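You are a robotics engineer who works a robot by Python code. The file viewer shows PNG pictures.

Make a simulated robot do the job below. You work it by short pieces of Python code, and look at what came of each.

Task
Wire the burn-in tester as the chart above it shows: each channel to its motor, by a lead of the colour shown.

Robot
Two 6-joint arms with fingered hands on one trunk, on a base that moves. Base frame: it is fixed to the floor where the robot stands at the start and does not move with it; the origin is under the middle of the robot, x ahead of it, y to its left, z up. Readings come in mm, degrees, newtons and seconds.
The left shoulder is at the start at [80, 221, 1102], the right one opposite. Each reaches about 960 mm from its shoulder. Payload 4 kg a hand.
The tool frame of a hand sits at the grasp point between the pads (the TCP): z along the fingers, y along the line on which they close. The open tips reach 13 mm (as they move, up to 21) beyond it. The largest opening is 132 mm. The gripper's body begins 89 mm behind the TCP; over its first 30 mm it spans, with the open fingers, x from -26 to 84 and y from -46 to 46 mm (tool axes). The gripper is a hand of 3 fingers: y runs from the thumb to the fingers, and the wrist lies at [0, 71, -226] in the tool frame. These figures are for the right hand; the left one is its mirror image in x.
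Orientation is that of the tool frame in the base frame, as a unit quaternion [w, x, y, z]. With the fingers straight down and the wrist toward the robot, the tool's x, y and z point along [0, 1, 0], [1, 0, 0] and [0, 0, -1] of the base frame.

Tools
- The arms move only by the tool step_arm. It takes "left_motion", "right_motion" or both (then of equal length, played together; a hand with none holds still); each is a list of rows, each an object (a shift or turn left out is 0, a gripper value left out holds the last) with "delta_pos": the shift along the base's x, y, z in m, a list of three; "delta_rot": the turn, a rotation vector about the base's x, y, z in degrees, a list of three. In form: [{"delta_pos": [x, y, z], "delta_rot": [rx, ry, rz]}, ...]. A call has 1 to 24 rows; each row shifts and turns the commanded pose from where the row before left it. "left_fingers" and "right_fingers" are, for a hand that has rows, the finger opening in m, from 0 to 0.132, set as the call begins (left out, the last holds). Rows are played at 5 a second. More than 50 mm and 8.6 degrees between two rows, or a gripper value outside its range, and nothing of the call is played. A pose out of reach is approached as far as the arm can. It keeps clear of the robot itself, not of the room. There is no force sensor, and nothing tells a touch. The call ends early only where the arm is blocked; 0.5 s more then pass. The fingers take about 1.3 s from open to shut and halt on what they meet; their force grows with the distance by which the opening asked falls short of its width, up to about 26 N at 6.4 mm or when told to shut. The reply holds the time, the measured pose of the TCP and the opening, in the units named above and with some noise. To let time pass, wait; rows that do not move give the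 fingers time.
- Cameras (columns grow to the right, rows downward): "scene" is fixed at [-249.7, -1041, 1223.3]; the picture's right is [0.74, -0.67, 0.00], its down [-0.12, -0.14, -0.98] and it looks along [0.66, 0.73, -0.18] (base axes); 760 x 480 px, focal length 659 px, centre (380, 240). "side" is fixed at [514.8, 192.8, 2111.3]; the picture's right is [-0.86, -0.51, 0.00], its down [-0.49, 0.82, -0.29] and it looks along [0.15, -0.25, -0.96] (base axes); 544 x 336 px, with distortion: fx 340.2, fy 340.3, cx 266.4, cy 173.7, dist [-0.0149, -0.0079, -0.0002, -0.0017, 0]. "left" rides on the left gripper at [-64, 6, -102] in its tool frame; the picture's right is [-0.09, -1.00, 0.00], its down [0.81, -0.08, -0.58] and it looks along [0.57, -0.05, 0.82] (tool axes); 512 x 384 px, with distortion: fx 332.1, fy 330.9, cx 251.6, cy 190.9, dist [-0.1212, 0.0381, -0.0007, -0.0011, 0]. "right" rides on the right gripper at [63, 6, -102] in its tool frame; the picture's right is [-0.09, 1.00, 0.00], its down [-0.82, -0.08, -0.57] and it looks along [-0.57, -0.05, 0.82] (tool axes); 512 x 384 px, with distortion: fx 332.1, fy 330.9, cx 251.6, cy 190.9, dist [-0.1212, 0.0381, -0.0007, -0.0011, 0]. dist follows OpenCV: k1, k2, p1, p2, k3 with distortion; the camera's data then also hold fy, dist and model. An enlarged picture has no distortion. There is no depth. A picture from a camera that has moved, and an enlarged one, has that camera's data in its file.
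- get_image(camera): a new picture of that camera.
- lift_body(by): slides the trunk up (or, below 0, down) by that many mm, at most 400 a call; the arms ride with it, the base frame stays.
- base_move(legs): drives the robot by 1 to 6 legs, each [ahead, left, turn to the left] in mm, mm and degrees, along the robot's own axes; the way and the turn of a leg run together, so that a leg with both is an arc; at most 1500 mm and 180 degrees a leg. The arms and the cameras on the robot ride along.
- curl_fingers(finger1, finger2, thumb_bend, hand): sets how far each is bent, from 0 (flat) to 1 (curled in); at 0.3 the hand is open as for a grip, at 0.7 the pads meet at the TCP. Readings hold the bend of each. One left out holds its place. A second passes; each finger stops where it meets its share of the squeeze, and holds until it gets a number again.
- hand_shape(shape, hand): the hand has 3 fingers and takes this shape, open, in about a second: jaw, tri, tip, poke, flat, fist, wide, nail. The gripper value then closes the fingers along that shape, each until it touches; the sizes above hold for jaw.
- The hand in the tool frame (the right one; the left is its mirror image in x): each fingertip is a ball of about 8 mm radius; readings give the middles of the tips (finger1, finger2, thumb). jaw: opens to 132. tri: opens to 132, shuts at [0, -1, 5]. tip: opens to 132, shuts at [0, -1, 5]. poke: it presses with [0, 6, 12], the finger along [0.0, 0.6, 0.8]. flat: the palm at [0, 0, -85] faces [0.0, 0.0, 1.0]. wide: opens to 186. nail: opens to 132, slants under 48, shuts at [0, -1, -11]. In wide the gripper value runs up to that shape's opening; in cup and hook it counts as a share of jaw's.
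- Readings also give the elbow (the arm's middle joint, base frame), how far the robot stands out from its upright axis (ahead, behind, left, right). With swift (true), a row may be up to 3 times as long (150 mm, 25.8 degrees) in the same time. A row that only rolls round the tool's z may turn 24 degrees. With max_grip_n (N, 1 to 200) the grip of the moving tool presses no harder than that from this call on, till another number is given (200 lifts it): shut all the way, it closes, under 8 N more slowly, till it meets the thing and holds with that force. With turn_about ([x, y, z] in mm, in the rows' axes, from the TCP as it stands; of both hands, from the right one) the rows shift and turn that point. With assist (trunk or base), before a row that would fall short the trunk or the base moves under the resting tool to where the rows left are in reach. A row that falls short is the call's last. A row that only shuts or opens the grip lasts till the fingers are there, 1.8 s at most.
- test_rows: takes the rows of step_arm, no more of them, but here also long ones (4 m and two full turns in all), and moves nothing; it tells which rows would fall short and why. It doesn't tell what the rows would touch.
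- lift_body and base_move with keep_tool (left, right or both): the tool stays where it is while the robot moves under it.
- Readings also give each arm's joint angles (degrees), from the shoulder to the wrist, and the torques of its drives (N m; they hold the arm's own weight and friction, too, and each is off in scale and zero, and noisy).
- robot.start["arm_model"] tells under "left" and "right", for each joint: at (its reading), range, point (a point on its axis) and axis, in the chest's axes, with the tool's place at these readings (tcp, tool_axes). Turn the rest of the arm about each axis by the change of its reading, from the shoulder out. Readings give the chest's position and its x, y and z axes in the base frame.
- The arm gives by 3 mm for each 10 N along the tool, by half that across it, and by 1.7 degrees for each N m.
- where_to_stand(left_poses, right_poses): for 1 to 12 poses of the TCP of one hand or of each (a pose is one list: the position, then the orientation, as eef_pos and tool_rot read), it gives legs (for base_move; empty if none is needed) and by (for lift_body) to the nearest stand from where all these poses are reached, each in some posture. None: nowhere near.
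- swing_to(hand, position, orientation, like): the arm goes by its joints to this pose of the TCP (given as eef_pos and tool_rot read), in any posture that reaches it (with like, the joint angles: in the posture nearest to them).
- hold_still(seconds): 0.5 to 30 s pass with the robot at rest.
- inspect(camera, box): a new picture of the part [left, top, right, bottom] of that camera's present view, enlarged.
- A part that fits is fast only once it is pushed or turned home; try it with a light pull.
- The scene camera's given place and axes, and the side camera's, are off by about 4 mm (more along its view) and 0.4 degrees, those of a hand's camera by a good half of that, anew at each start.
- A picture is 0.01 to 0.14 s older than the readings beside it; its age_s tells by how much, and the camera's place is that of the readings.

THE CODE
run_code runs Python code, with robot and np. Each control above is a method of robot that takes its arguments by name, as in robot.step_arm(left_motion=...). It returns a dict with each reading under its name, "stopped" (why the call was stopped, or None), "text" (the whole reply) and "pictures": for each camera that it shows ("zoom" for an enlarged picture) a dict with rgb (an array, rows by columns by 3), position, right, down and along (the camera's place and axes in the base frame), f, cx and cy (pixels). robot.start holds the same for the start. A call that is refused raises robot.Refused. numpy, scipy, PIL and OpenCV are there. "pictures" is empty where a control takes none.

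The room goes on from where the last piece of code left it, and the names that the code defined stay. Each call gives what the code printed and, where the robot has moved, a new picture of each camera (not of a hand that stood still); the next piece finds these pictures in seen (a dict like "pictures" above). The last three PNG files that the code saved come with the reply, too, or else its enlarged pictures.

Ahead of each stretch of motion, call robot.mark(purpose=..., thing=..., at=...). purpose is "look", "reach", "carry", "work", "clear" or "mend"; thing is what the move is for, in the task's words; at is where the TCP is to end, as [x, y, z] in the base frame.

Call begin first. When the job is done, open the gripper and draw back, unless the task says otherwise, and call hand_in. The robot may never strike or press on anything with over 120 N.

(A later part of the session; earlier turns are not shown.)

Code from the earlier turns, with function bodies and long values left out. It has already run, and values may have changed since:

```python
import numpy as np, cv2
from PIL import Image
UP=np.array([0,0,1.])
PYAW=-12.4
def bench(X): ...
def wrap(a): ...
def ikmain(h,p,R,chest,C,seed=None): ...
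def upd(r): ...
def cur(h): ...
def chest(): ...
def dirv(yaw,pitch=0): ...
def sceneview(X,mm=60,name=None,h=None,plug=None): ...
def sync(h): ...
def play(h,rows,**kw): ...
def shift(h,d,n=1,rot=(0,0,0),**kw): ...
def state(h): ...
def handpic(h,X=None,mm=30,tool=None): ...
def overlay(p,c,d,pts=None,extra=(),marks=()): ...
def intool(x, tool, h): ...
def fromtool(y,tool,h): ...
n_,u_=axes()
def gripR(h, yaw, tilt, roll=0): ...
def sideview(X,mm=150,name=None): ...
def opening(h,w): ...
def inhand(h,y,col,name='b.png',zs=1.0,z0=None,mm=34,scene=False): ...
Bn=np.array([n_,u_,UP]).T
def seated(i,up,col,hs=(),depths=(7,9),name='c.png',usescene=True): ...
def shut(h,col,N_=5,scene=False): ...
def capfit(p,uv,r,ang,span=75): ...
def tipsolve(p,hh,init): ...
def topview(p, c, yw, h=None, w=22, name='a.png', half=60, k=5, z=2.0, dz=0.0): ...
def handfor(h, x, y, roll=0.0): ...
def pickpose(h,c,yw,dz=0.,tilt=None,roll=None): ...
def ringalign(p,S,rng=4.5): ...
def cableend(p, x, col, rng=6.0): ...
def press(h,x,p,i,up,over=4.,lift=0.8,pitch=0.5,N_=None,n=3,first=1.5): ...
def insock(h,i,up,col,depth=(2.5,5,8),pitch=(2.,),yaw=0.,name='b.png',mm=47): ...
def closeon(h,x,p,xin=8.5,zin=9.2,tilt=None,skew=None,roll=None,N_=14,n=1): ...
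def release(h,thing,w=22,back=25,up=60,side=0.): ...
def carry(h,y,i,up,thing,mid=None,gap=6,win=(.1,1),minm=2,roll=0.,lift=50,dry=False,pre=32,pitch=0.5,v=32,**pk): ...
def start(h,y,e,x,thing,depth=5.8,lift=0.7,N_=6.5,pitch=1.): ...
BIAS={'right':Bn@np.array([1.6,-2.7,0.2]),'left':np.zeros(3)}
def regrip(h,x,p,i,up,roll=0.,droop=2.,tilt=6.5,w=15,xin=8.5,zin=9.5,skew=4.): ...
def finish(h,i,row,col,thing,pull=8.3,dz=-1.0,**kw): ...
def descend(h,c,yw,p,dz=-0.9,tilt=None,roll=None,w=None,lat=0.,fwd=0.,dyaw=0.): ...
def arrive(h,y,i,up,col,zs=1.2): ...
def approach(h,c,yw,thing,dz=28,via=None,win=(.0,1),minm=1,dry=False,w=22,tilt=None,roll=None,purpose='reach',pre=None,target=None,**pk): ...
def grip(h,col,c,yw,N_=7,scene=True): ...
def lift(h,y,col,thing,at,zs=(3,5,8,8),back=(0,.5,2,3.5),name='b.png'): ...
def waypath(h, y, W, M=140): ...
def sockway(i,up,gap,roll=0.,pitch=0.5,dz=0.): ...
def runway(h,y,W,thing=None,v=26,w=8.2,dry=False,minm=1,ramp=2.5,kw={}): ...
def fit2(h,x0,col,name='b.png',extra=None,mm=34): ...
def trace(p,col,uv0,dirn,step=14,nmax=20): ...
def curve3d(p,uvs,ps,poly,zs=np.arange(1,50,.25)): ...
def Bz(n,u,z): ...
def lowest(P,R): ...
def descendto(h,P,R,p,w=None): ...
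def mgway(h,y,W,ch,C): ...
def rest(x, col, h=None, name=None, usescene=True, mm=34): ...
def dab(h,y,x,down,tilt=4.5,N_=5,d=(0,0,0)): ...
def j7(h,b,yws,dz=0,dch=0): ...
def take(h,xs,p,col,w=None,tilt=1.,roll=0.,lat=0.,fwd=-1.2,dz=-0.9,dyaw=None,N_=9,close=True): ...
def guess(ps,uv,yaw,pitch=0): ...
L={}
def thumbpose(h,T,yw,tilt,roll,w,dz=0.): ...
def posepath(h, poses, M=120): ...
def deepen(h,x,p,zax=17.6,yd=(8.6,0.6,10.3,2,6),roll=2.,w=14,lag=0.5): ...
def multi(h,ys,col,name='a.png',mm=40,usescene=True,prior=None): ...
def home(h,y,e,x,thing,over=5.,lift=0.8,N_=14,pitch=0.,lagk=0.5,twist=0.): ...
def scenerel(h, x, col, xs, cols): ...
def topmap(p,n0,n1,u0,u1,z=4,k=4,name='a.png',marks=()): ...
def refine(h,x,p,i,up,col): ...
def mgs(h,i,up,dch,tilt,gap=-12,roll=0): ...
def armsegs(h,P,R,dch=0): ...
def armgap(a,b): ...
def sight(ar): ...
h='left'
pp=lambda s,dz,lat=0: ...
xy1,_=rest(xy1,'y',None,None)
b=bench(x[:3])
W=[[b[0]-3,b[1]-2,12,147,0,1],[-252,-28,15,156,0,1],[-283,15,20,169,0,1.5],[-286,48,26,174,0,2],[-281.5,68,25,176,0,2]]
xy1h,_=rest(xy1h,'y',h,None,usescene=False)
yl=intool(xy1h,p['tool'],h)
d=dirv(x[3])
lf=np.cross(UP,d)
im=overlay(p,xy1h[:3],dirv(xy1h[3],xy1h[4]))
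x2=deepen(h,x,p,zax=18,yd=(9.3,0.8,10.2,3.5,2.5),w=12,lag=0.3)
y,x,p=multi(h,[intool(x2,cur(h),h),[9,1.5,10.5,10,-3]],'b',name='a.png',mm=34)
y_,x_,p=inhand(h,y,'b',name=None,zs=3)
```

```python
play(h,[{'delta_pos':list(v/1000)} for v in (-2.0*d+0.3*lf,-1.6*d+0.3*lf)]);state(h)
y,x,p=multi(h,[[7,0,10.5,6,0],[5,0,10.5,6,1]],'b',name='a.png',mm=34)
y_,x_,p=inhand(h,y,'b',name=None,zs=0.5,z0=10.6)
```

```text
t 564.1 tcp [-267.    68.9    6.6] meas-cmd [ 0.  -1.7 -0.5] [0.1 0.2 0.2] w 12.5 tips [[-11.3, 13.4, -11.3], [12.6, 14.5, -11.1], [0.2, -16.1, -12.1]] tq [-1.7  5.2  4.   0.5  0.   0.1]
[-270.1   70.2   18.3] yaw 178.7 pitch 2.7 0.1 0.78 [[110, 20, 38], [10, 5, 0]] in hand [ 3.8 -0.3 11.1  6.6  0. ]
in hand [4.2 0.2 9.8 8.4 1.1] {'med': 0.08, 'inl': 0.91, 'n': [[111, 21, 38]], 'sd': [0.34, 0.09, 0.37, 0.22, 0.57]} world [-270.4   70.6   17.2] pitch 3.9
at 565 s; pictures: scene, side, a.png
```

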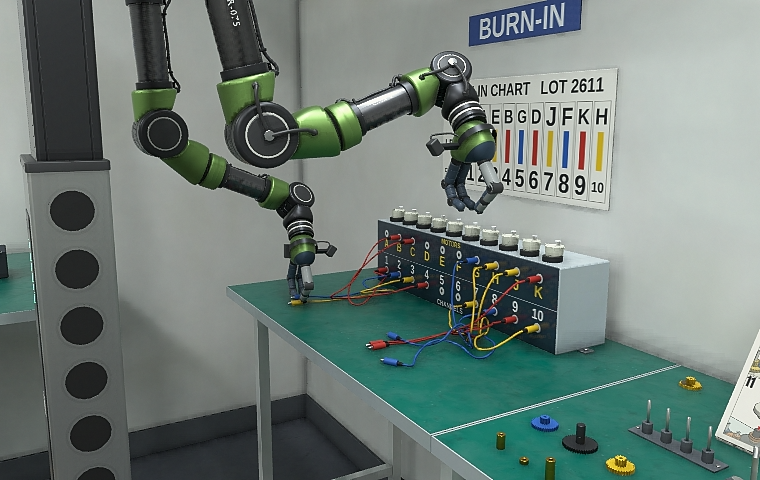

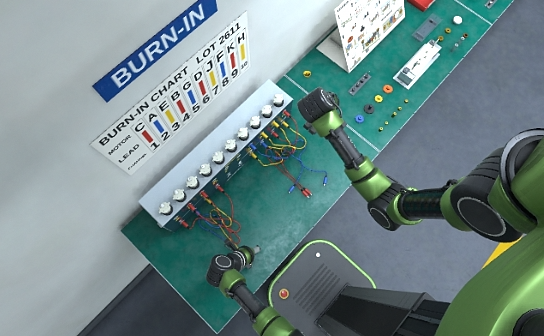

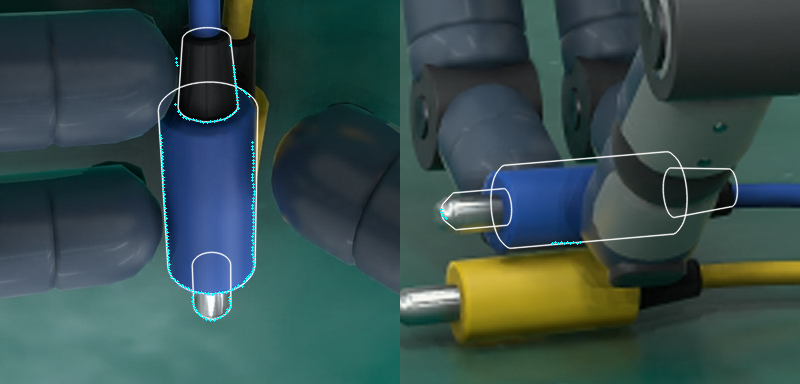

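```python
shift(h,0*UP,1,max_grip_n=13,**opening(h,0));state(h)
y,x,p=multi(h,[[5,0.3,10.5,2,0],[6.5,0.5,10.5,3,1]],'b',name='a.png',mm=34)
y_,x_,p=inhand(h,y,'b',name='b.png',zs=1,z0=10.6)
```

```text
t 565.7 tcp [-266.8   69.     6.6] meas-cmd [ 0.2 -1.7 -0.5] [-0.   0.2  0.1] w 7.6 tips [[-11.5, 10.3, -11.3], [12.1, 10.6, -11.0], [-0.2, -12.2, -13.0]] tq [-1.1  4.9  4.4  0.4 -0.1  0. ]
[-269.8   71.    19.1] yaw 178.3 pitch 3.6 0.05 0.89 [[64, 21, 34], [6, 6, 1]] in hand [ 3.6  0.6 11.8  6.2  0.9]
in hand [ 4.8  0.7 10.5  6.1  2. ] {'med': 0.06, 'inl': 0.97, 'n': [[61, 21, 32]], 'sd': [0.55, 0.12, 0.59, 0.24, 0.69]} world [-271.    71.1   17.8] pitch 4.6
at 566 s; pictures: scene, left, side, a.png, b.png
```

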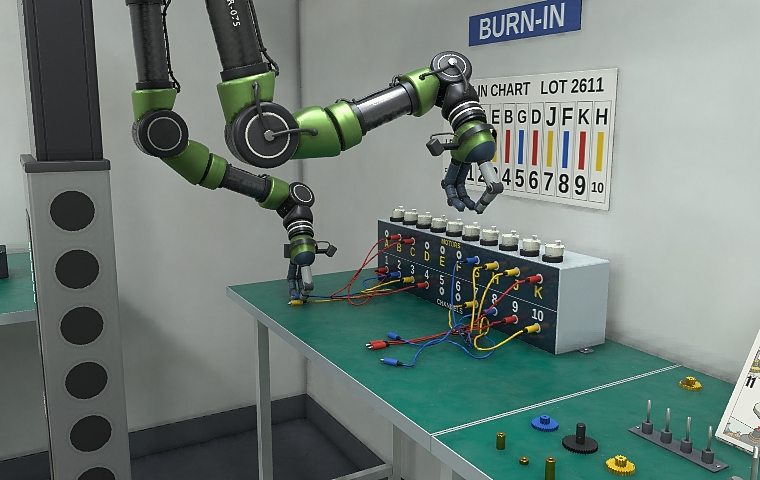

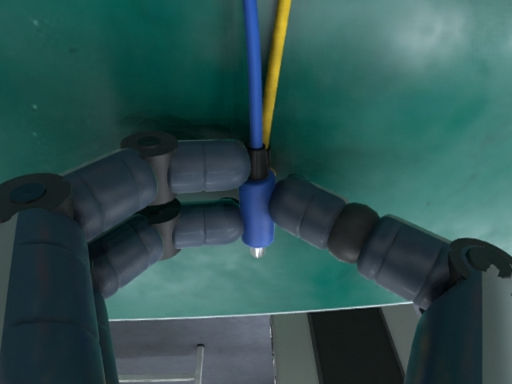

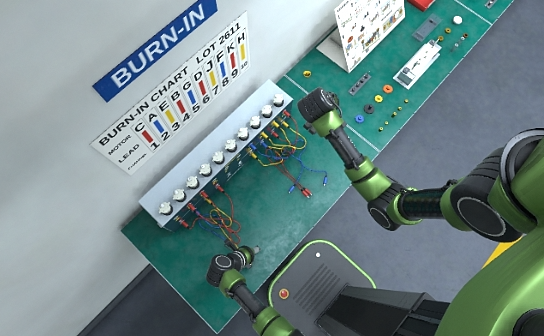

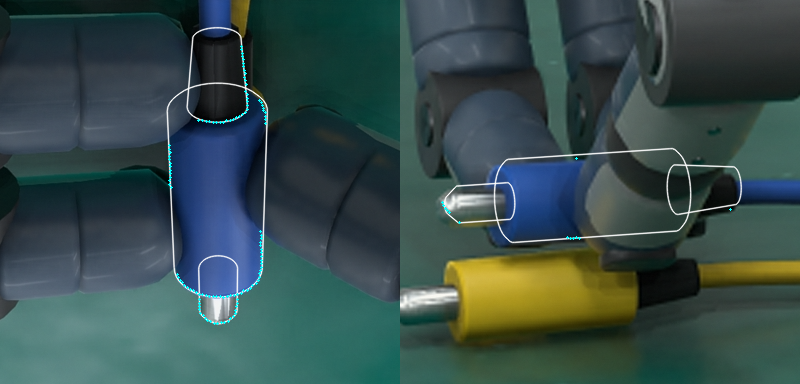

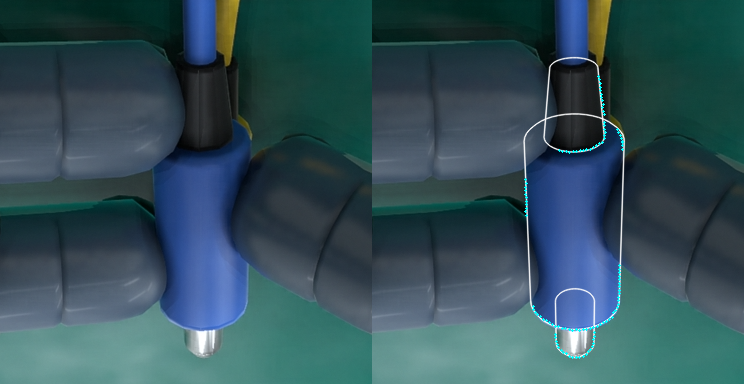

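```python
y=np.array([4.7,0.7,10.6,6.1,1.9]);ch,C=chest()
Wb=[[-268,66,33,175,4],[-238,10,58,138,3],[-188,-32,92,88,2],[-128,-24,124,38,2],[-82,1,138,8,2]]
for rl in (-16,-8,0): print(rl,mgway(h,y,[w+[rl] for w in Wb],ch,C))
W=[w+[r] for w,r in zip(Wb,(1,-6,-14,-12,-3))]+[sockway(1,1,26,dz=2,pitch=2),sockway(1,1,8,pitch=2)]
runway(h,y,W,dry=True,v=22)
```

```text
-16 [(37, -77, 85), (18, -96, 45), (8, -106, -10), (16, -98, -59), (27, -87, -84)]
-8 [(34, -80, 78), (12, -102, 41), (2, -112, -10), (11, -103, -57), (24, -90, -81)]
0 [(31, -83, 71), (7, -107, 39), (-3, -118, -10), (7, -107, -55), (21, -93, -77)]
margins [ 97.7  62.1  52.3 123.9   6.4  89.6] |J6|min 80.0 elbow z 1195.0 hand low 44 panel 15 q end [ -8.9  25.1  54.3 -40.1 -83.8 -81. ]
27 rows; J6 [-80.0, -89.0, -100.0, -106.0, -109.0, -108.0, -105.0, -100.0, -95.0, -89.0, -84.0] J4 [72.0, 77.0, 76.0, 77.0, 79.0, 81.0, 80.0, 77.0, 73.0, 66.0, 54.0] J7 [71.0, 66.0, 50.0, 30.0, 7.0, -16.0, -40.0, -60.0, -75.0, -82.0, -81.0]
at 566 s; pictures: none, as the robot has not moved
```

```python
runway(h,y,W,'blue lead of channel 2 to motor A',v=22)
y,e,p,x=arrive(h,y,1,1,'b')
sceneview(Bz(-110,60,60),170,'c.png');
```

```text
margins [ 97.7  62.1  52.3 123.9   6.4  89.6] |J6|min 80.0 elbow z 1195.0 hand low 44 panel 15 q end [ -8.9  25.1  54.3 -40.1 -83.8 -81. ]
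t 572.4 tcp [-31.1   3.4 123.1] meas-cmd [ 1.9 -1.5 -0.2] [-0.1 -0.1  0.1] w 6.9 tips [[-11.5, 10.3, -11.3], [12.1, 10.6, -11.0], [-0.2, -12.2, -13.0]] tq [-0.4 12.9  4.5 -0.3  0.1  0. ]
held True
hole r 3.27 36 pose off [-0.3 -0.8 -0.3] ring [9.41, -0.16, 0.04] 109 depth by ring -2.9
hand  in hand [5.5 0.8 9.3 5.8 2.6] tip-socket [-5.1 -1.9 -0.1] yaw -0.2 pitch 2.6 0.06 0.94 [[68, 18, 34]]
joint in hand [5.5 0.8 9.4 5.8 2.6] tip-socket [-5.1 -1.9 -0.1] yaw -0.2 pitch 2.6 0.07 0.97 [[68, 18, 34], [0, 0, 0]]
bias [ 2.1 -2.   0.1]
at 572 s; pictures: scene, left, side, b.png, c.png
```

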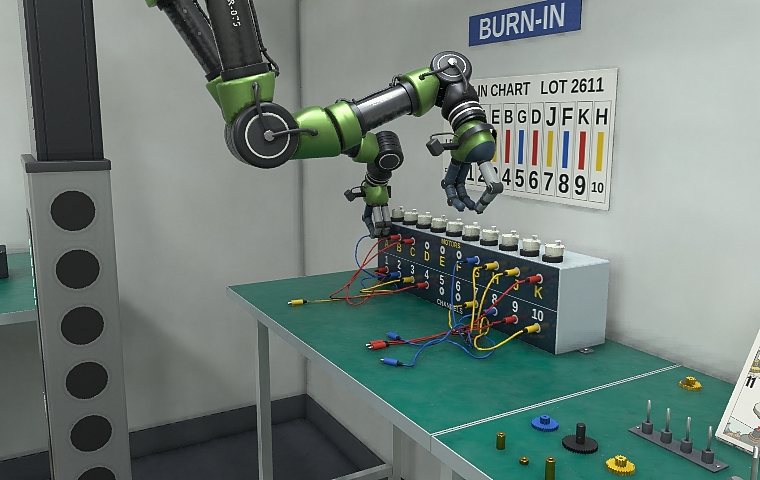

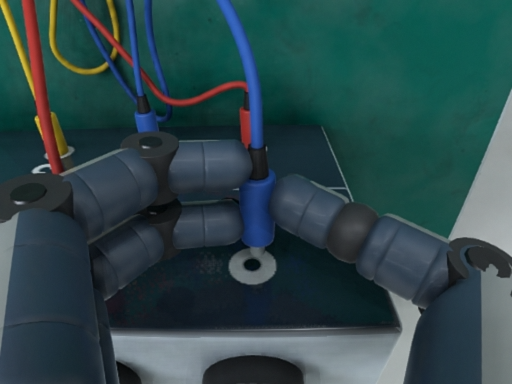

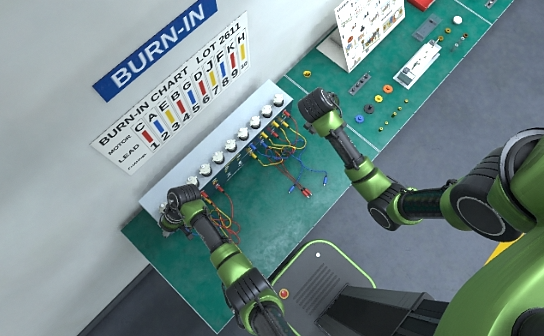

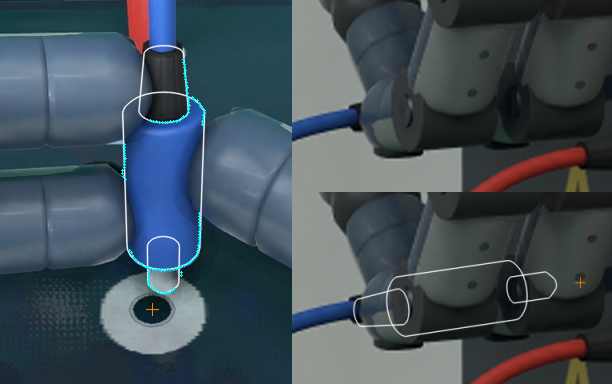

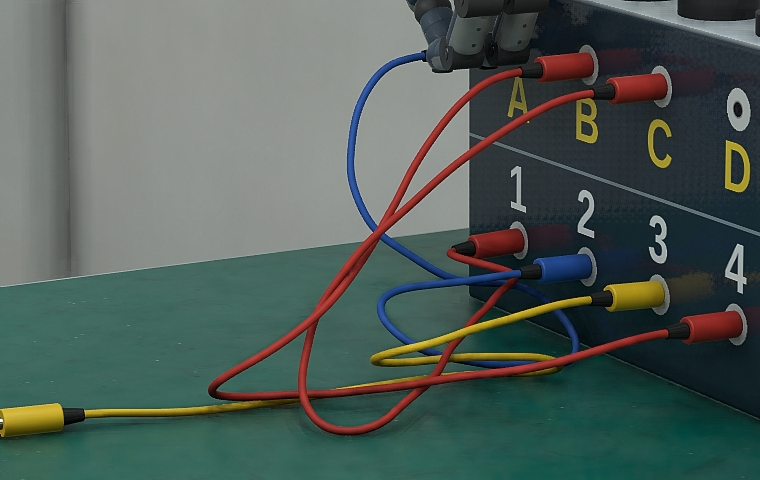

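```python
home(h,y,e,x,'blue plug into motor A',over=3.2,lagk=0.2,pitch=1.,lift=1.6)
x,e,p=insock(h,1,1,'b',depth=[4,6,8],pitch=[0,3])
```

```text
t 574.2 tcp [-16.9   6.2 125.5] meas-cmd [-2.  -0.3 -0.4] [0.3 0.  0.2] w 6.8 tips [[-11.5, 10.3, -11.3], [12.1, 10.6, -11.0], [-0.2, -12.2, -13.0]] tq [-0.9 17.1  6.5 -0.6  1.4  0.7]
boot end [-37.4   0.8   0.6] [0.0, 0.0] -> gap 2.1 yaw 1.2 pitch -0.9
face-socket [-1.4  0.6  0.2] yaw -0.1 pitch -0.7 in hand [4.1 0.6 9.7 5.9 1.1] axis over tips [-1.8 -1.1 -3.3] 0.08 0.96 [[49, 0, 32]] ring 14 off [ 0.1 -0.8  0.1]
at 574 s; pictures: scene, left, side, b.png
```

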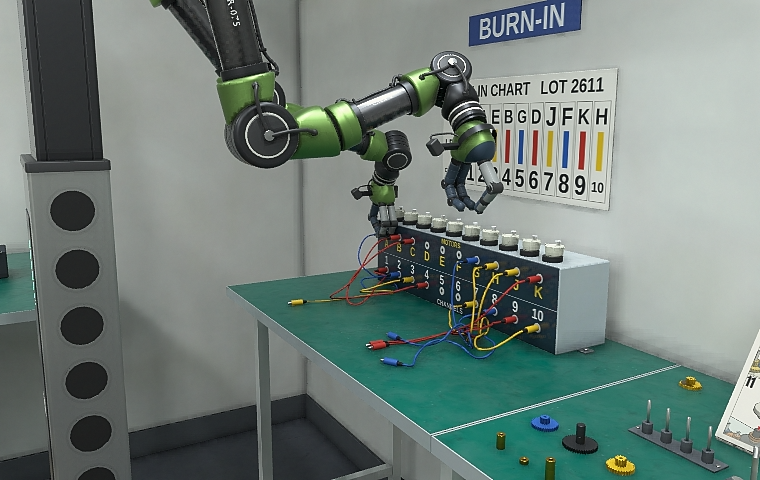

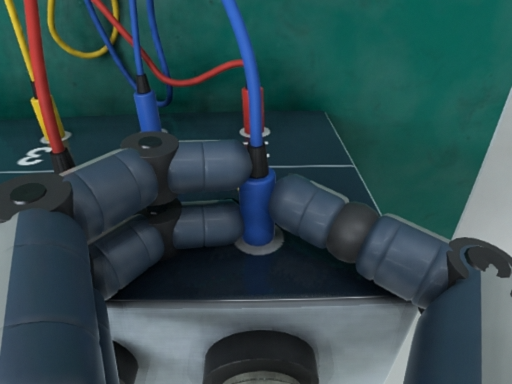

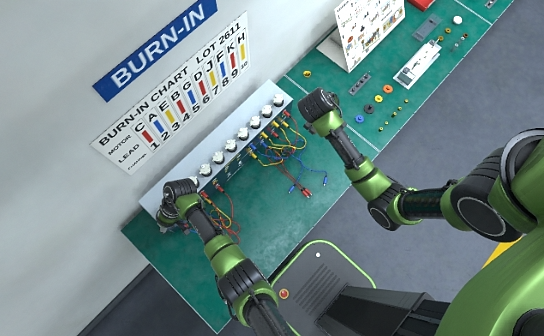

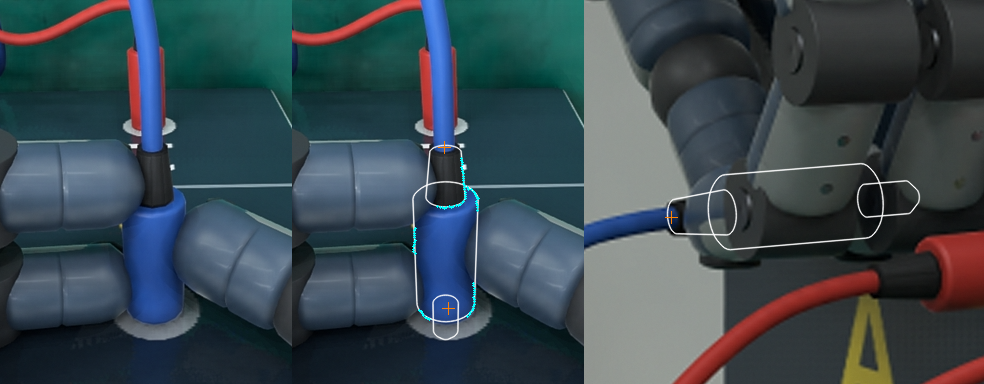

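```python
BIAS[h]=Bn@np.array([1.8,-1.0,0.2]);shift(h,-3.2*n_,1)
x[4]=0
x2=regrip(h,x,p,1,1,droop=0,tilt=2,w=15,xin=9.0,zin=10.1)
x,e,p=insock(h,1,1,'b',depth=[7,8],pitch=[0,2])
```

```text
margins [ 98.2  91.9  46.2 123.6  31.9  91.4] |J6|min 83.0 elbow z 1252.0 hand low 161 panel -1 q end [ -8.8  25.9  53.  -40.4 -83.  -77.9]
t 575.8 tcp [-22.8   4.4 123.1] meas-cmd [ 0.2 -1.   0.1] [ 0.1  0.2 -0.1] w 15.1 tips [[-11.8, 15.2, -10.3], [11.7, 14.9, -11.8], [-0.1, -16.1, -11.5]] tq [-1.1 13.8  4.7 -0.3  0.1  0.1]
boot end [-39.1  -0.3  -0.2] [1.5, 1.5] -> gap 3.8 yaw -0.4 pitch 0.2
face-socket [-0.6  0.  -0.2] yaw 0.3 pitch 1.5 in hand [11.7  0.4  9.5  4.5 -0.1] axis over tips [-0.8 -2.3 -2. ] 0.11 0.89 [[120, 0, 56]] ring 17 off [0.1 0.2 0.1]
at 576 s; pictures: scene, left, side, b.png
```

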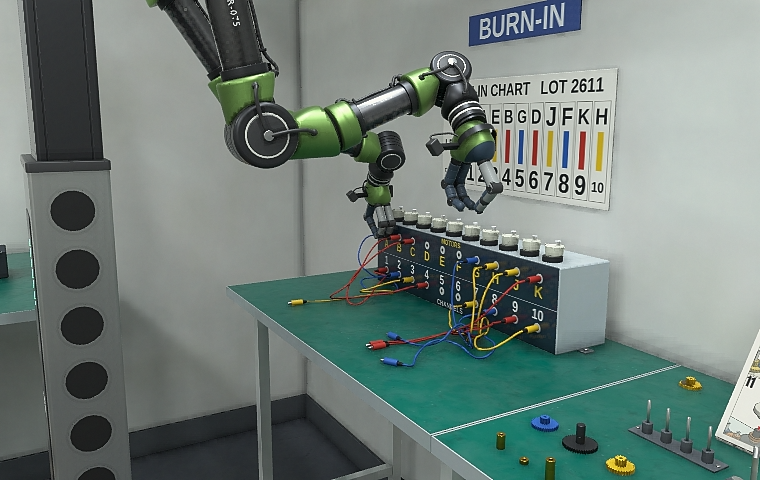

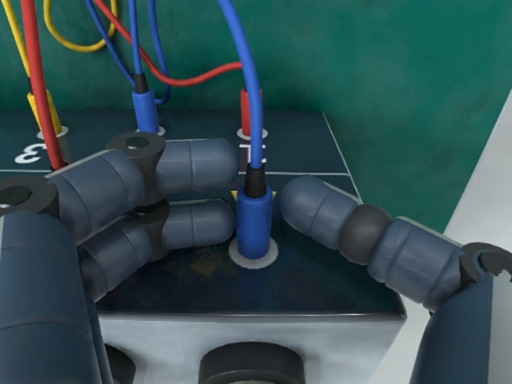

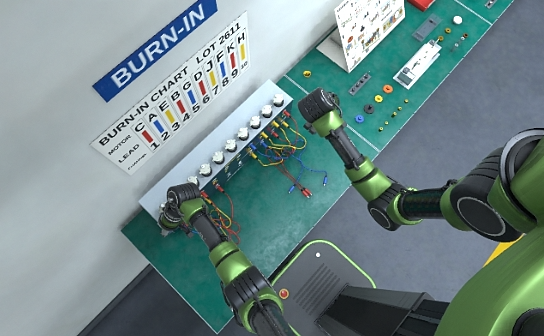

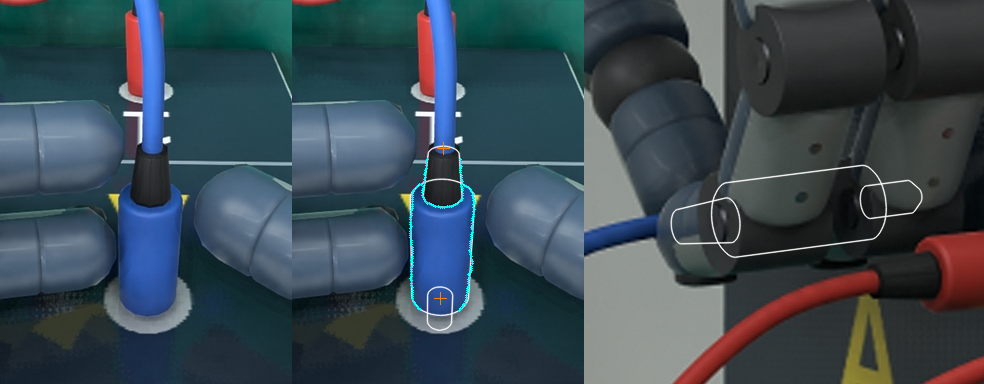

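```python
shift(h,1.6*n_,1,max_grip_n=14,**opening(h,0));state(h)
shift(h,6.6*n_+0.7*UP,3);state(h)
x,e,p=insock(h,1,1,'b',depth=[8,9],pitch=[0,2])
```

```text
t 576.6 tcp [-21.6   4.6 122.7] meas-cmd [-0.3 -0.7 -0.3] [0.2 0.4 0. ] w 6.3 tips [[-12.2, 10.7, -10.7], [11.6, 12.2, -10.5], [-0.3, -13.0, -12.0]] tq [-1.  14.1  5.1 -0.2  0.3  0.1]
t 577.8 tcp [-19.5   3.9 121.5] meas-cmd [-4.8 -1.5 -2.2] [0.3 0.5 0.2] w 6.2 tips [[-12.1, 9.9, -11.6], [11.6, 12.2, -10.5], [0.3, -11.0, -12.5]] tq [-0.4 20.   7.8 -0.8  2.5  1.2]
boot end [-38.1   0.2   0.8] [1.0, 1.0] -> gap 2.8 yaw 0.4 pitch -1.3
face-socket [-3.7  0.3  0.1] yaw 0.1 pitch -0.7 in hand [ 5.8 -0.1 11.5  4.2 -2.1] axis over tips [ 0.6  0.8 -0.8] 0.1 0.84 [[37, 0, 19]] ring 15 off [-0.2  0.5 -0.3]
at 578 s; pictures: scene, left, side, b.png
```

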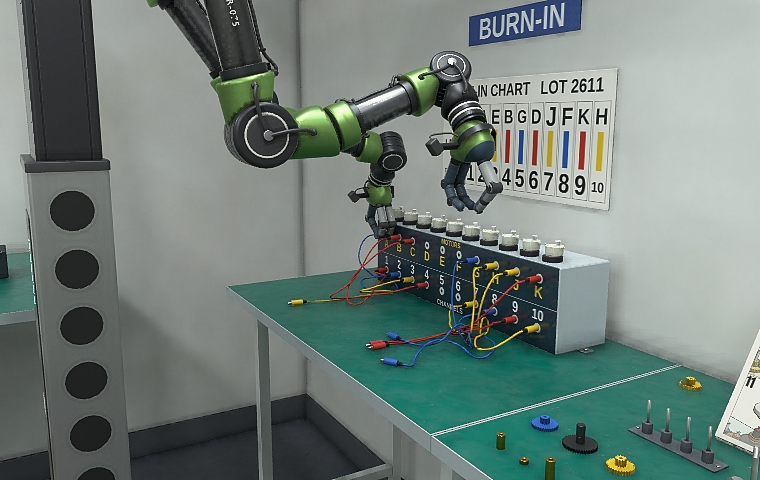

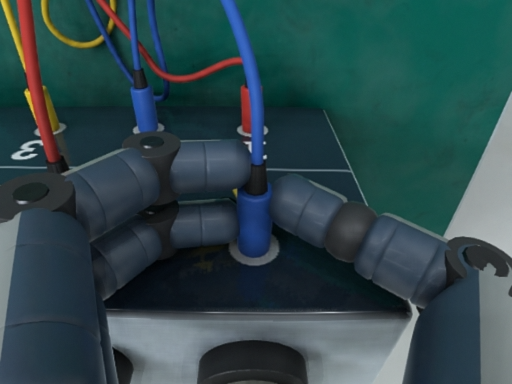

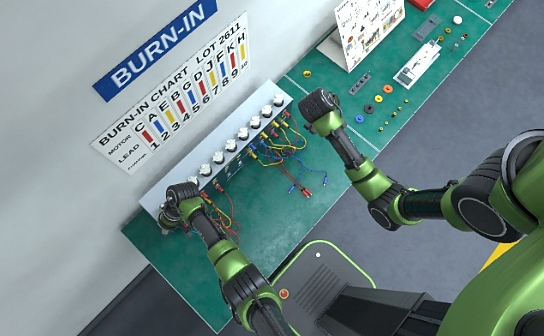

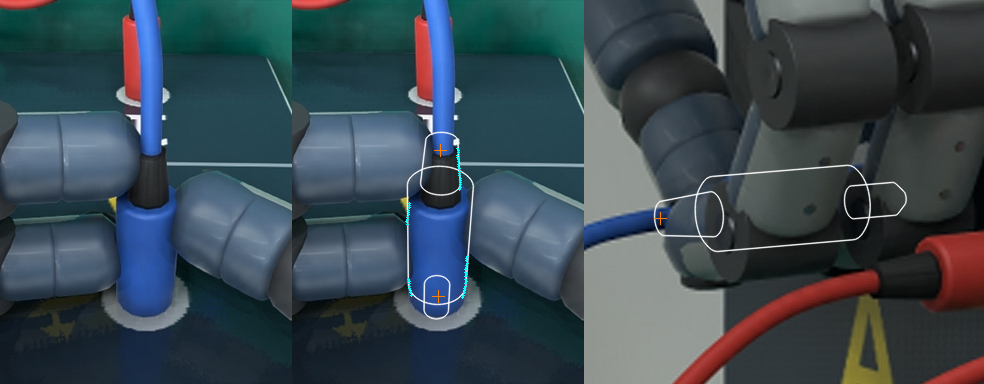

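```python
x,e=seated(1,1,'b',[h],name=None,usescene=False)
shift(h,-6.8*n_-1.5*UP,2);state(h)
x,e=seated(1,1,'b',[h],name='a.png',usescene=False)
if e[0]>-0.6:
    release(h,'blue plug in motor A',back=42,up=45,side=-4,w=18)
    seated(1,1,'b',[h],name='c.png');seated(2,1,'r',[],name=None)
```

```text
1 1 b face-socket [ 0.1  0.2 -0.1] yaw -0.3 pitch -0.2 0.07 0.94 [[52, 0, 32]]
t 578.6 tcp [-21.5   5.5 120.8] meas-cmd [ 0.   0.2 -1.4] [-0.1 -0.1  0. ] w 6.2 tips [[-12.1, 9.9, -11.6], [11.6, 12.2, -10.5], [0.3, -11.0, -12.5]] tq [-2.1 14.3  5.4 -0.1  0.5  0.1]
1 1 b face-socket [ 0.1  0.3 -0.1] yaw 0.0 pitch -0.5 0.08 0.94 [[53, 0, 29]]
t 580.1 tcp [-59.6  -1.1 165. ] meas-cmd [ 2.9 -2.5 -2.2] [-0.1 -0.1  0. ] w 17.7 tips [[-11.8, 17.2, -9.4], [12.3, 16.4, -11.3], [0.3, -18.2, -12.0]] tq [-1.  11.4  4.9 -0.3  0.  -0. ]
1 1 b face-socket [0.3 0.3 0.1] yaw 0.5 pitch -0.7 0.09 0.84 [[101, 0, 51], [126, 0, 52]]
2 1 r face-socket [ 0.4 -0.1  0.2] yaw 0.8 pitch 0.3 0.06 0.98 [[125, 0, 41]]
at 580 s; pictures: scene, left, side, a.png, c.png
```

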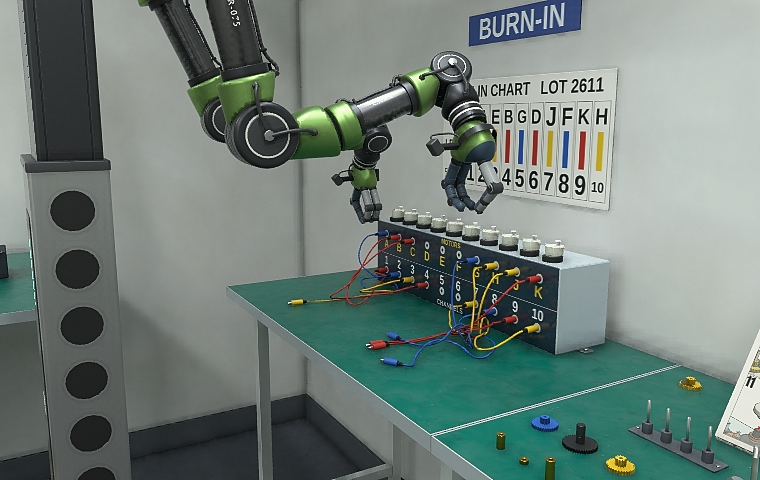

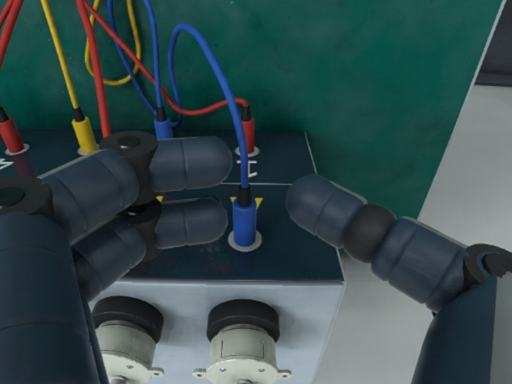

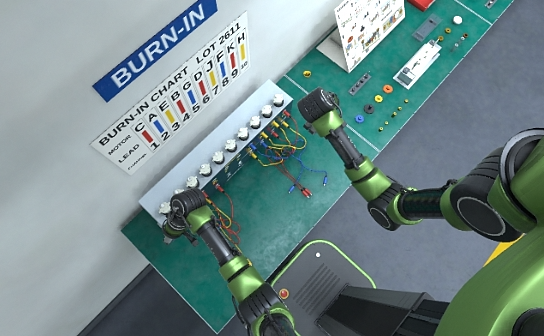

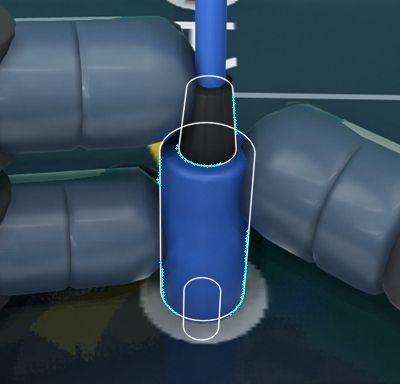

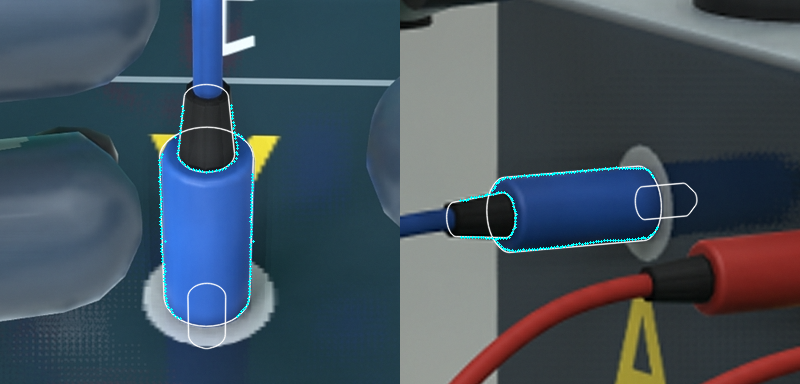

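```python
xy1,_=rest(xy1,'y',None,None)
print([ (dz,j7('left',(-280,60),[150,175],dz)) for dz in (180,215,250)])
approach(h,Bz(-282,66,6),PYAW+175,'yellow lead of channel 3',dz=215,via=[Bz(-130,-10,205),Bz(-240,30,220)],tilt=1,roll=1,w=20,dry=True)
```

```text
[-278.5   72.4    6. ] yaw 174.1 pitch 0.2 0.08 0.84 [[148, 60, 28]] [0.34, 0.44, 0.15, 1.23, 0.39]
[(180, [(150, (73, -114, 0)), (175, (91, -100, 14))]), (215, [(150, (77, -119, -4)), (175, (95, -104, 10))]), (250, [(150, (82, -123, -8)), (175, (99, -109, 5))])]
margins [ 99.9  48.8  27.5 123.8  11.9  75.6] |J6|min 92.0 elbow z 1196.0 hand low 188 panel 44 q end [  -1.4  -13.5  116.6   40.2 -103.1   96.4]
[[-60.0, -1.0, 168.0], [-86.0, -1.0, 180.0], [-115.0, 2.0, 190.0], [-145.0, 8.0, 199.0], [-176.0, 16.0, 206.0], [-206.0, 26.0, 211.0], [-234.0, 38.0, 213.0], [-257.0, 52.0, 215.0], [-275.0, 66.0, 215.0]] 26
at 580 s; pictures: 1721_zoom.png
```

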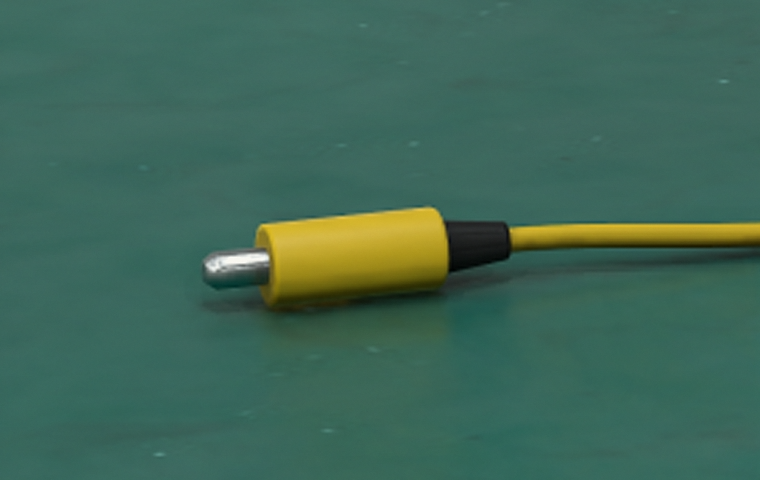

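```python
ps=sideview(Bz(-180,130,5),200,None);topmap(ps,-330,10,0,330,z=4,k=2.6,name='a.png')
ps=sideview(Bz(-170,450,5),220,None);topmap(ps,-340,10,250,660,z=4,k=2.4,name='b.png')
sceneview(Bz(-190,100,15),90,'c.png');
```

```text
at 580 s; pictures: a.png, b.png, c.png
```

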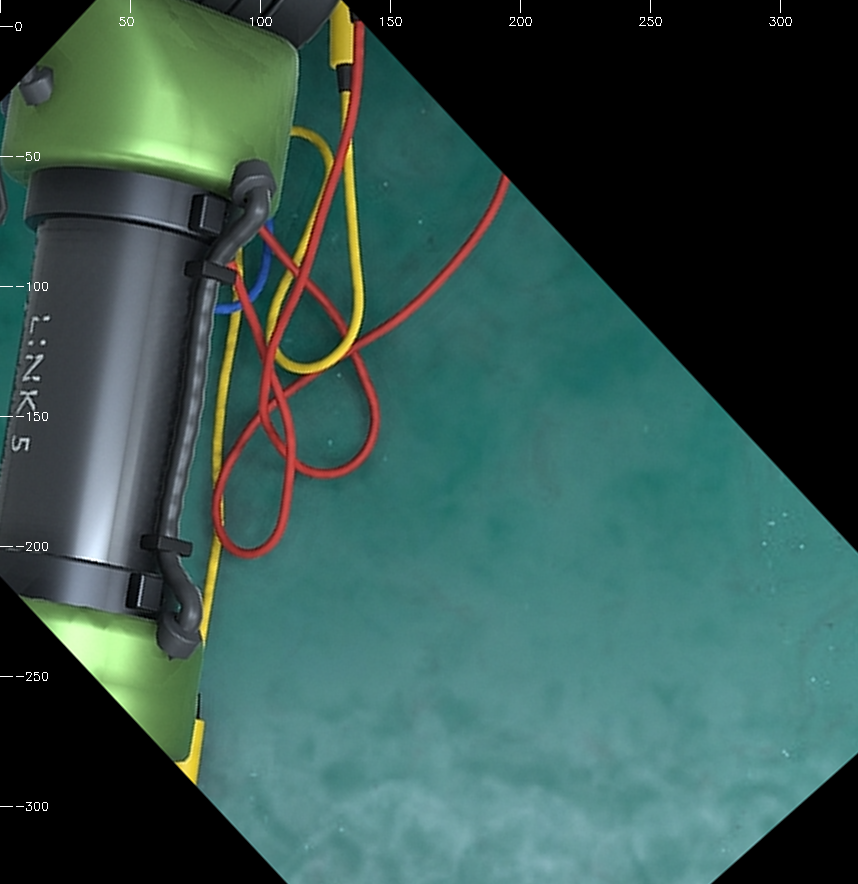

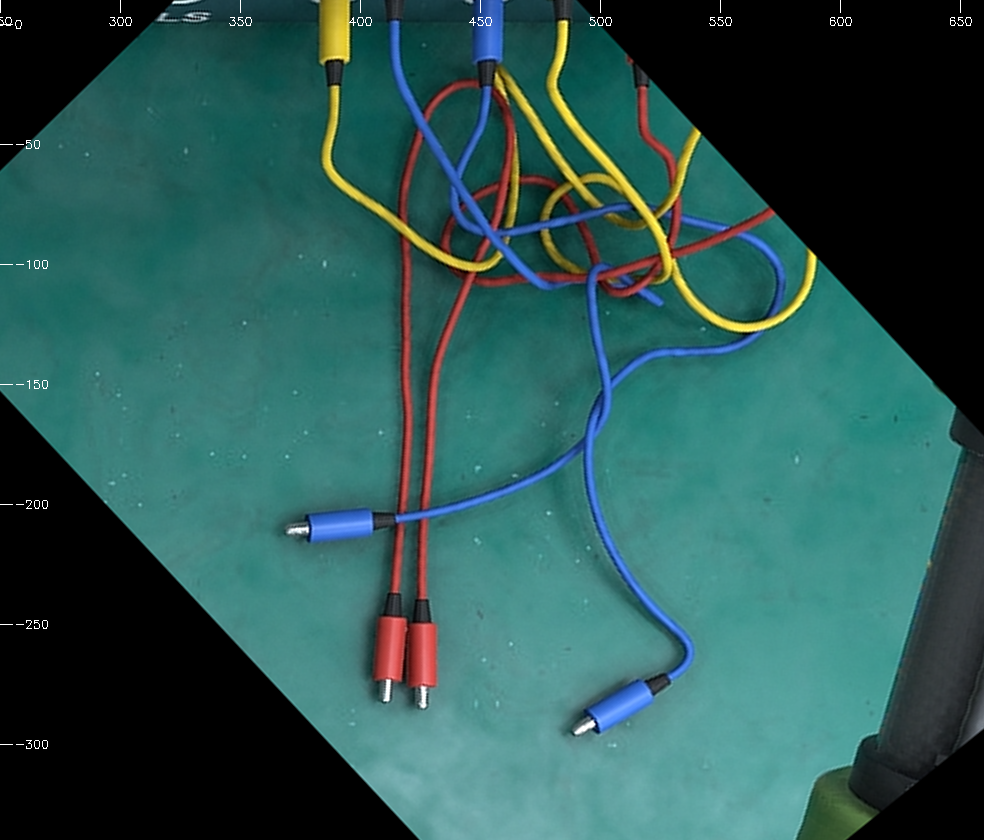

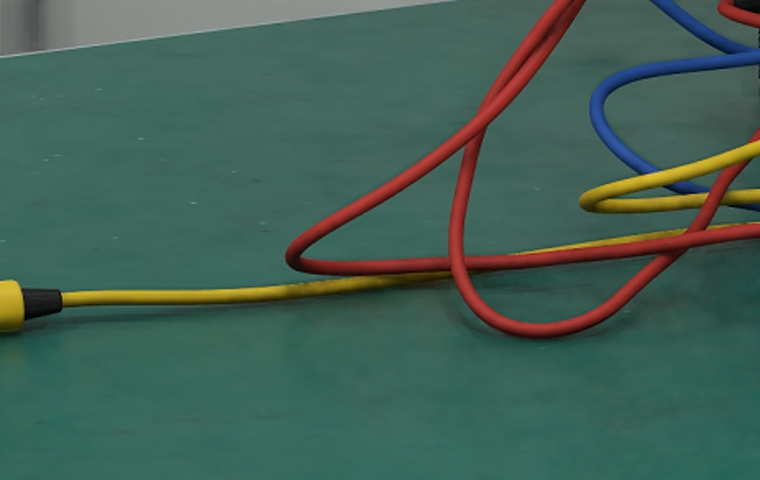

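```python
sideview(Bz(-165,498,8),45,'a.png');sceneview(Bz(-165,497,12),45,'b.png');sceneview(Bz(-130,480,30),120,'c.png');
```

```text
at 580 s; pictures: a.png, b.png, c.png
```

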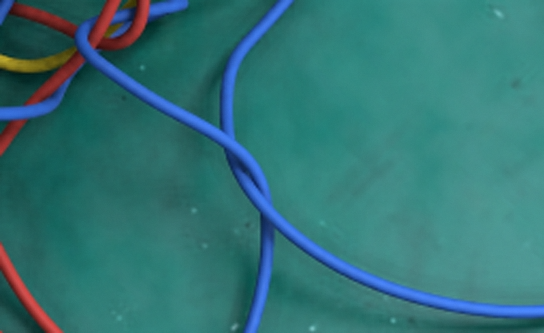

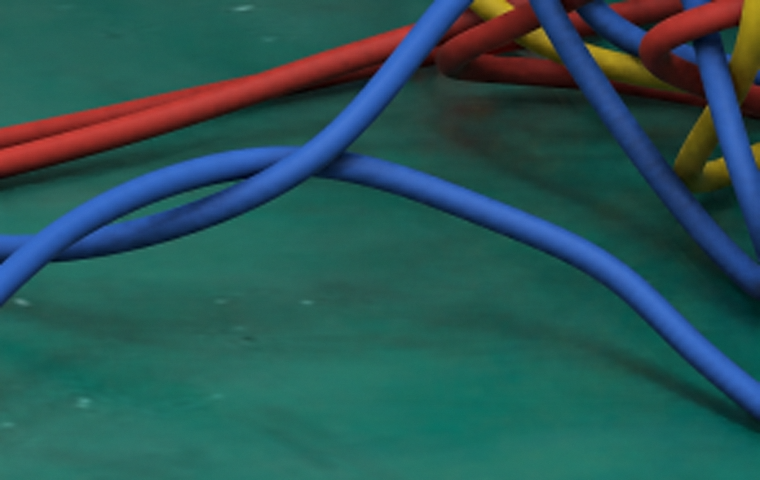

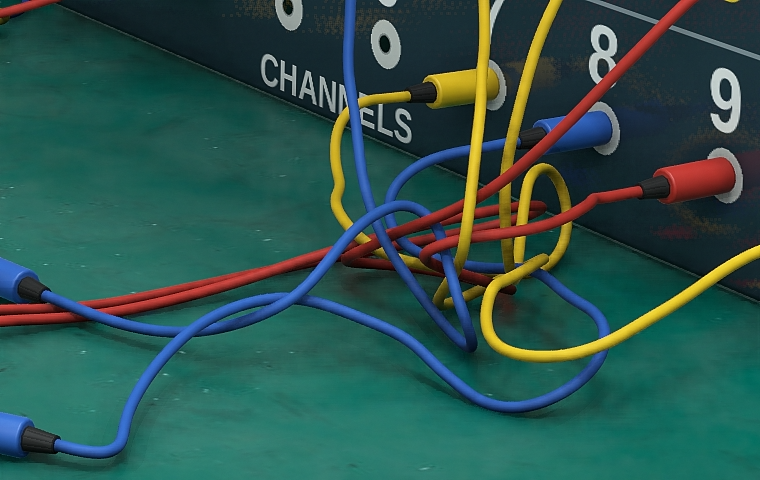

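```python
pa=sideview(Bz(-70,475,25),85,None);Image.fromarray(cv2.resize(pa['rgb'],None,fx=2,fy=2,interpolation=cv2.INTER_CUBIC)).save('a.png')
pb=sceneview(Bz(-65,460,25),62,None);Image.fromarray(cv2.resize(pb['rgb'],None,fx=1.5,fy=1.5,interpolation=cv2.INTER_CUBIC)).save('b.png')
pc=handpic('right',X=Bz(-75,475,25),mm=100);Image.fromarray(cv2.resize(pc['rgb'][::-1,::-1],None,fx=2,fy=2,interpolation=cv2.INTER_CUBIC)).save('c.png')
```

```text
at 580 s; pictures: a.png, b.png, c.png
```

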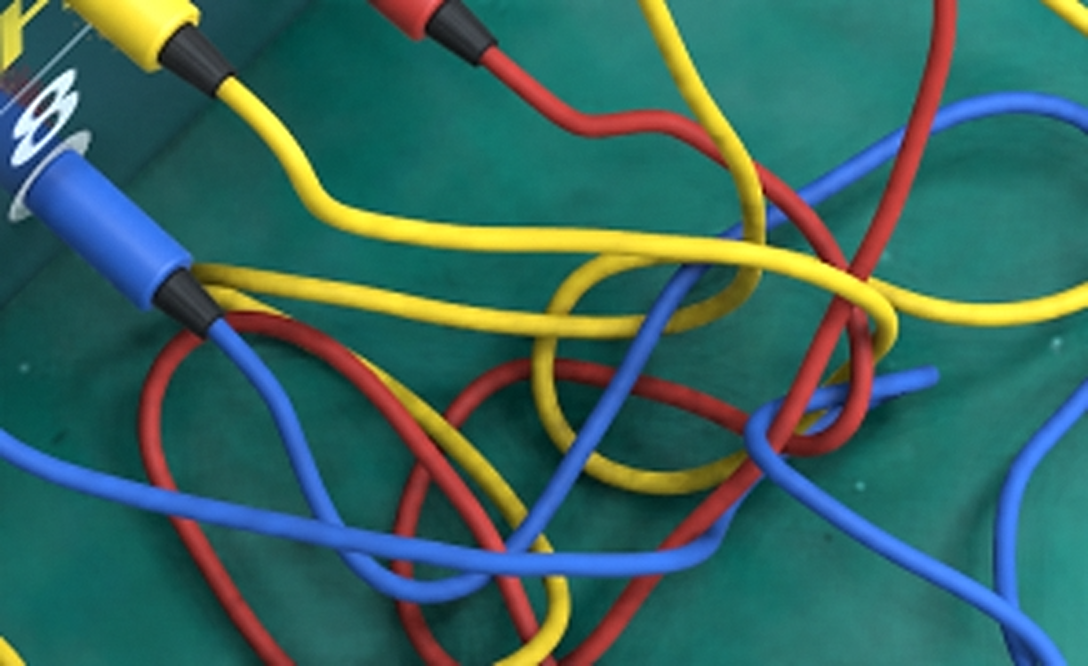

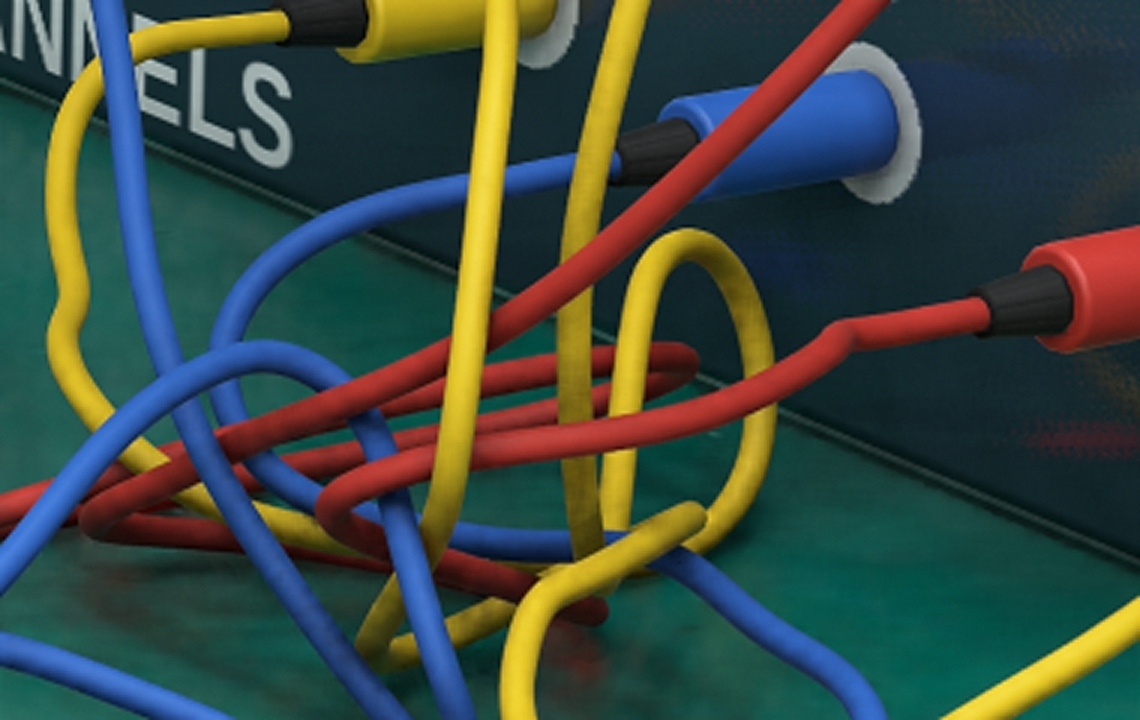

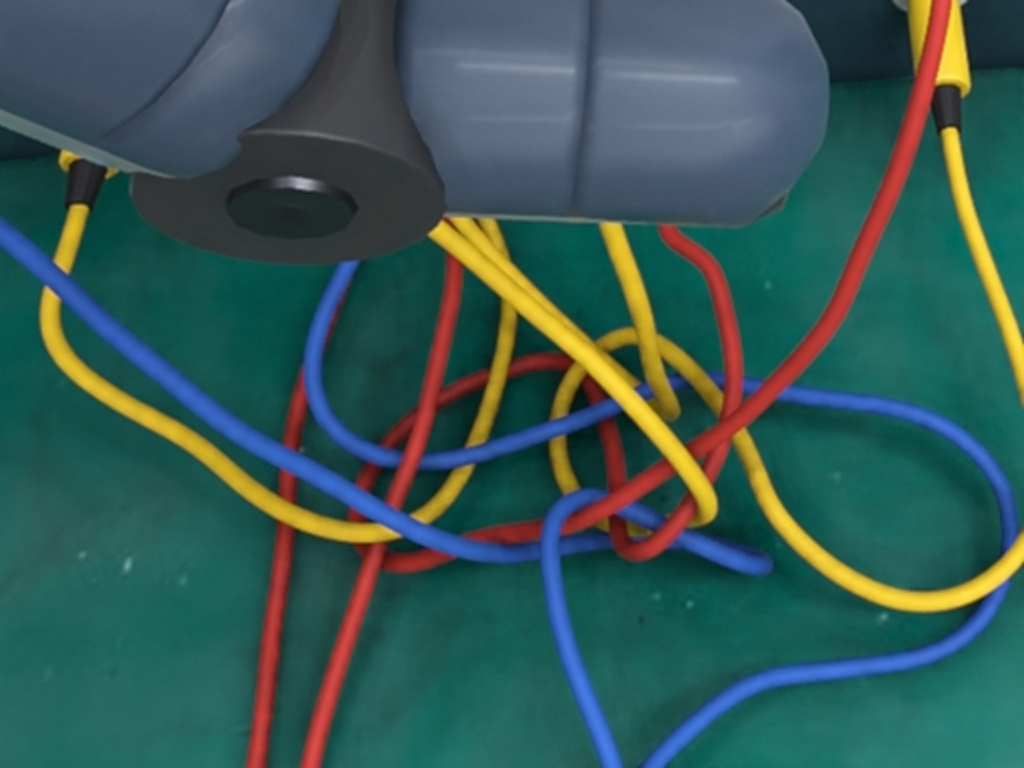

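```python
h='left'
R=gripR(h,PYAW-25,0,-12);P=Bz(-200,-180,245)
ch,C=chest();print(ikmain(h,P,R,ch,C))
approach(h,None,None,'left arm out of the way',dz=0,via=[Bz(-100,-50,200),Bz(-170,-140,240)],target=(P,R),purpose='clear',w=22)
xb4,_=rest(L['b4'],'b',None,'a.png');xr5,_=rest(L['r5'],'r',None,None);xr6,_=rest(L['r6'],'r',None,None);xb5,_=rest(L['b5'],'b',None,None)
robot.mark(purpose='reach',thing='blue lead for channel 5',at=xb4[:3].round().tolist())
upd(robot.lift_body(by=-112));sync('left');sync('right');state('left');state('right');print(chest()[0])
print(j7('right',(-208,389),[70,76,80,84,88,92,96]),j7('right',(-175,200),[60,80,90,100]))
```

```text
[  12.5   -9.7  115.1  -40.9  -72.8 -126.7]
margins [ 94.5  56.3  31.9 119.9  22.8  45.3] |J6|min 73.0 elbow z 1196.0 hand low 203 panel 44 q end [  12.5   -9.7  115.1  -40.9  -72.8 -126.7]
t 582.3 tcp [-202.4 -179.1  245.8] meas-cmd [-2.4  0.9  0.8] [-0.1  0.1 -0. ] w 21.1 tips [[-12.1, 18.9, -10.3], [11.9, 19.3, -11.0], [0.0, -20.0, -11.8]] tq [-1.7  4.   5.6 -0.4  0.6  0. ]
[-208.4  389.4    6.2] yaw 95.6 pitch -0.8 0.05 1.0 [[115, 13, 42]] [0.28, 0.29, 0.13, 0.35, 0.26]
[-259.8  411.     6.1] yaw 176.3 pitch 0.4 0.04 0.94 [[71, 47, 12]] [0.32, 0.32, 0.15, 0.86, 0.37]
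[-262.9  425.8    6. ] yaw -178.3 pitch 0.1 0.17 0.76 [[90, 34, 12]] [0.35, 0.37, 0.17, 1.0, 0.52]
[-283.  505.    6.] yaw 119.7 pitch -0.1 0.05 1.0 [[145, 27, 47]] [0.25, 0.27, 0.14, 0.56, 0.28]
t 584.1 tcp [-202.5 -178.6  134.3] meas-cmd [0. 0. 0.] [0. 0. 0.] w 21.1 tips [[-12.1, 18.9, -10.3], [11.9, 19.3, -11.0], [0.0, -20.0, -11.8]] tq [-1.   4.7  5.3 -0.2  0.5 -0.1]
t 584.1 tcp [-151.1  555.9  155.1] meas-cmd [0. 0. 0.] [0. 0. 0.] w 20.6 tips [[12.7, 18.3, -10.2], [-11.9, 18.4, -11.0], [0.8, -19.3, -12.0]] tq [ 1.5 10.5  8.3 -0.3 -0.  -0.1]
[ 219.1  114.3 1459.1]
[(70, (-139, -52, 32)), (76, (-147, -49, 24)), (80, (-154, -48, 17)), (84, (-160, -47, 11)), (88, (-167, -46, 4)), (92, (-174, -45, -2)), (96, (178, -45, -6))] [(60, (-102, -72, 42)), (80, (-122, -59, 49)), (90, (-134, -54, 37)), (100, (-148, -49, 23))]
at 584 s; pictures: scene, right, left, side, a.png
```

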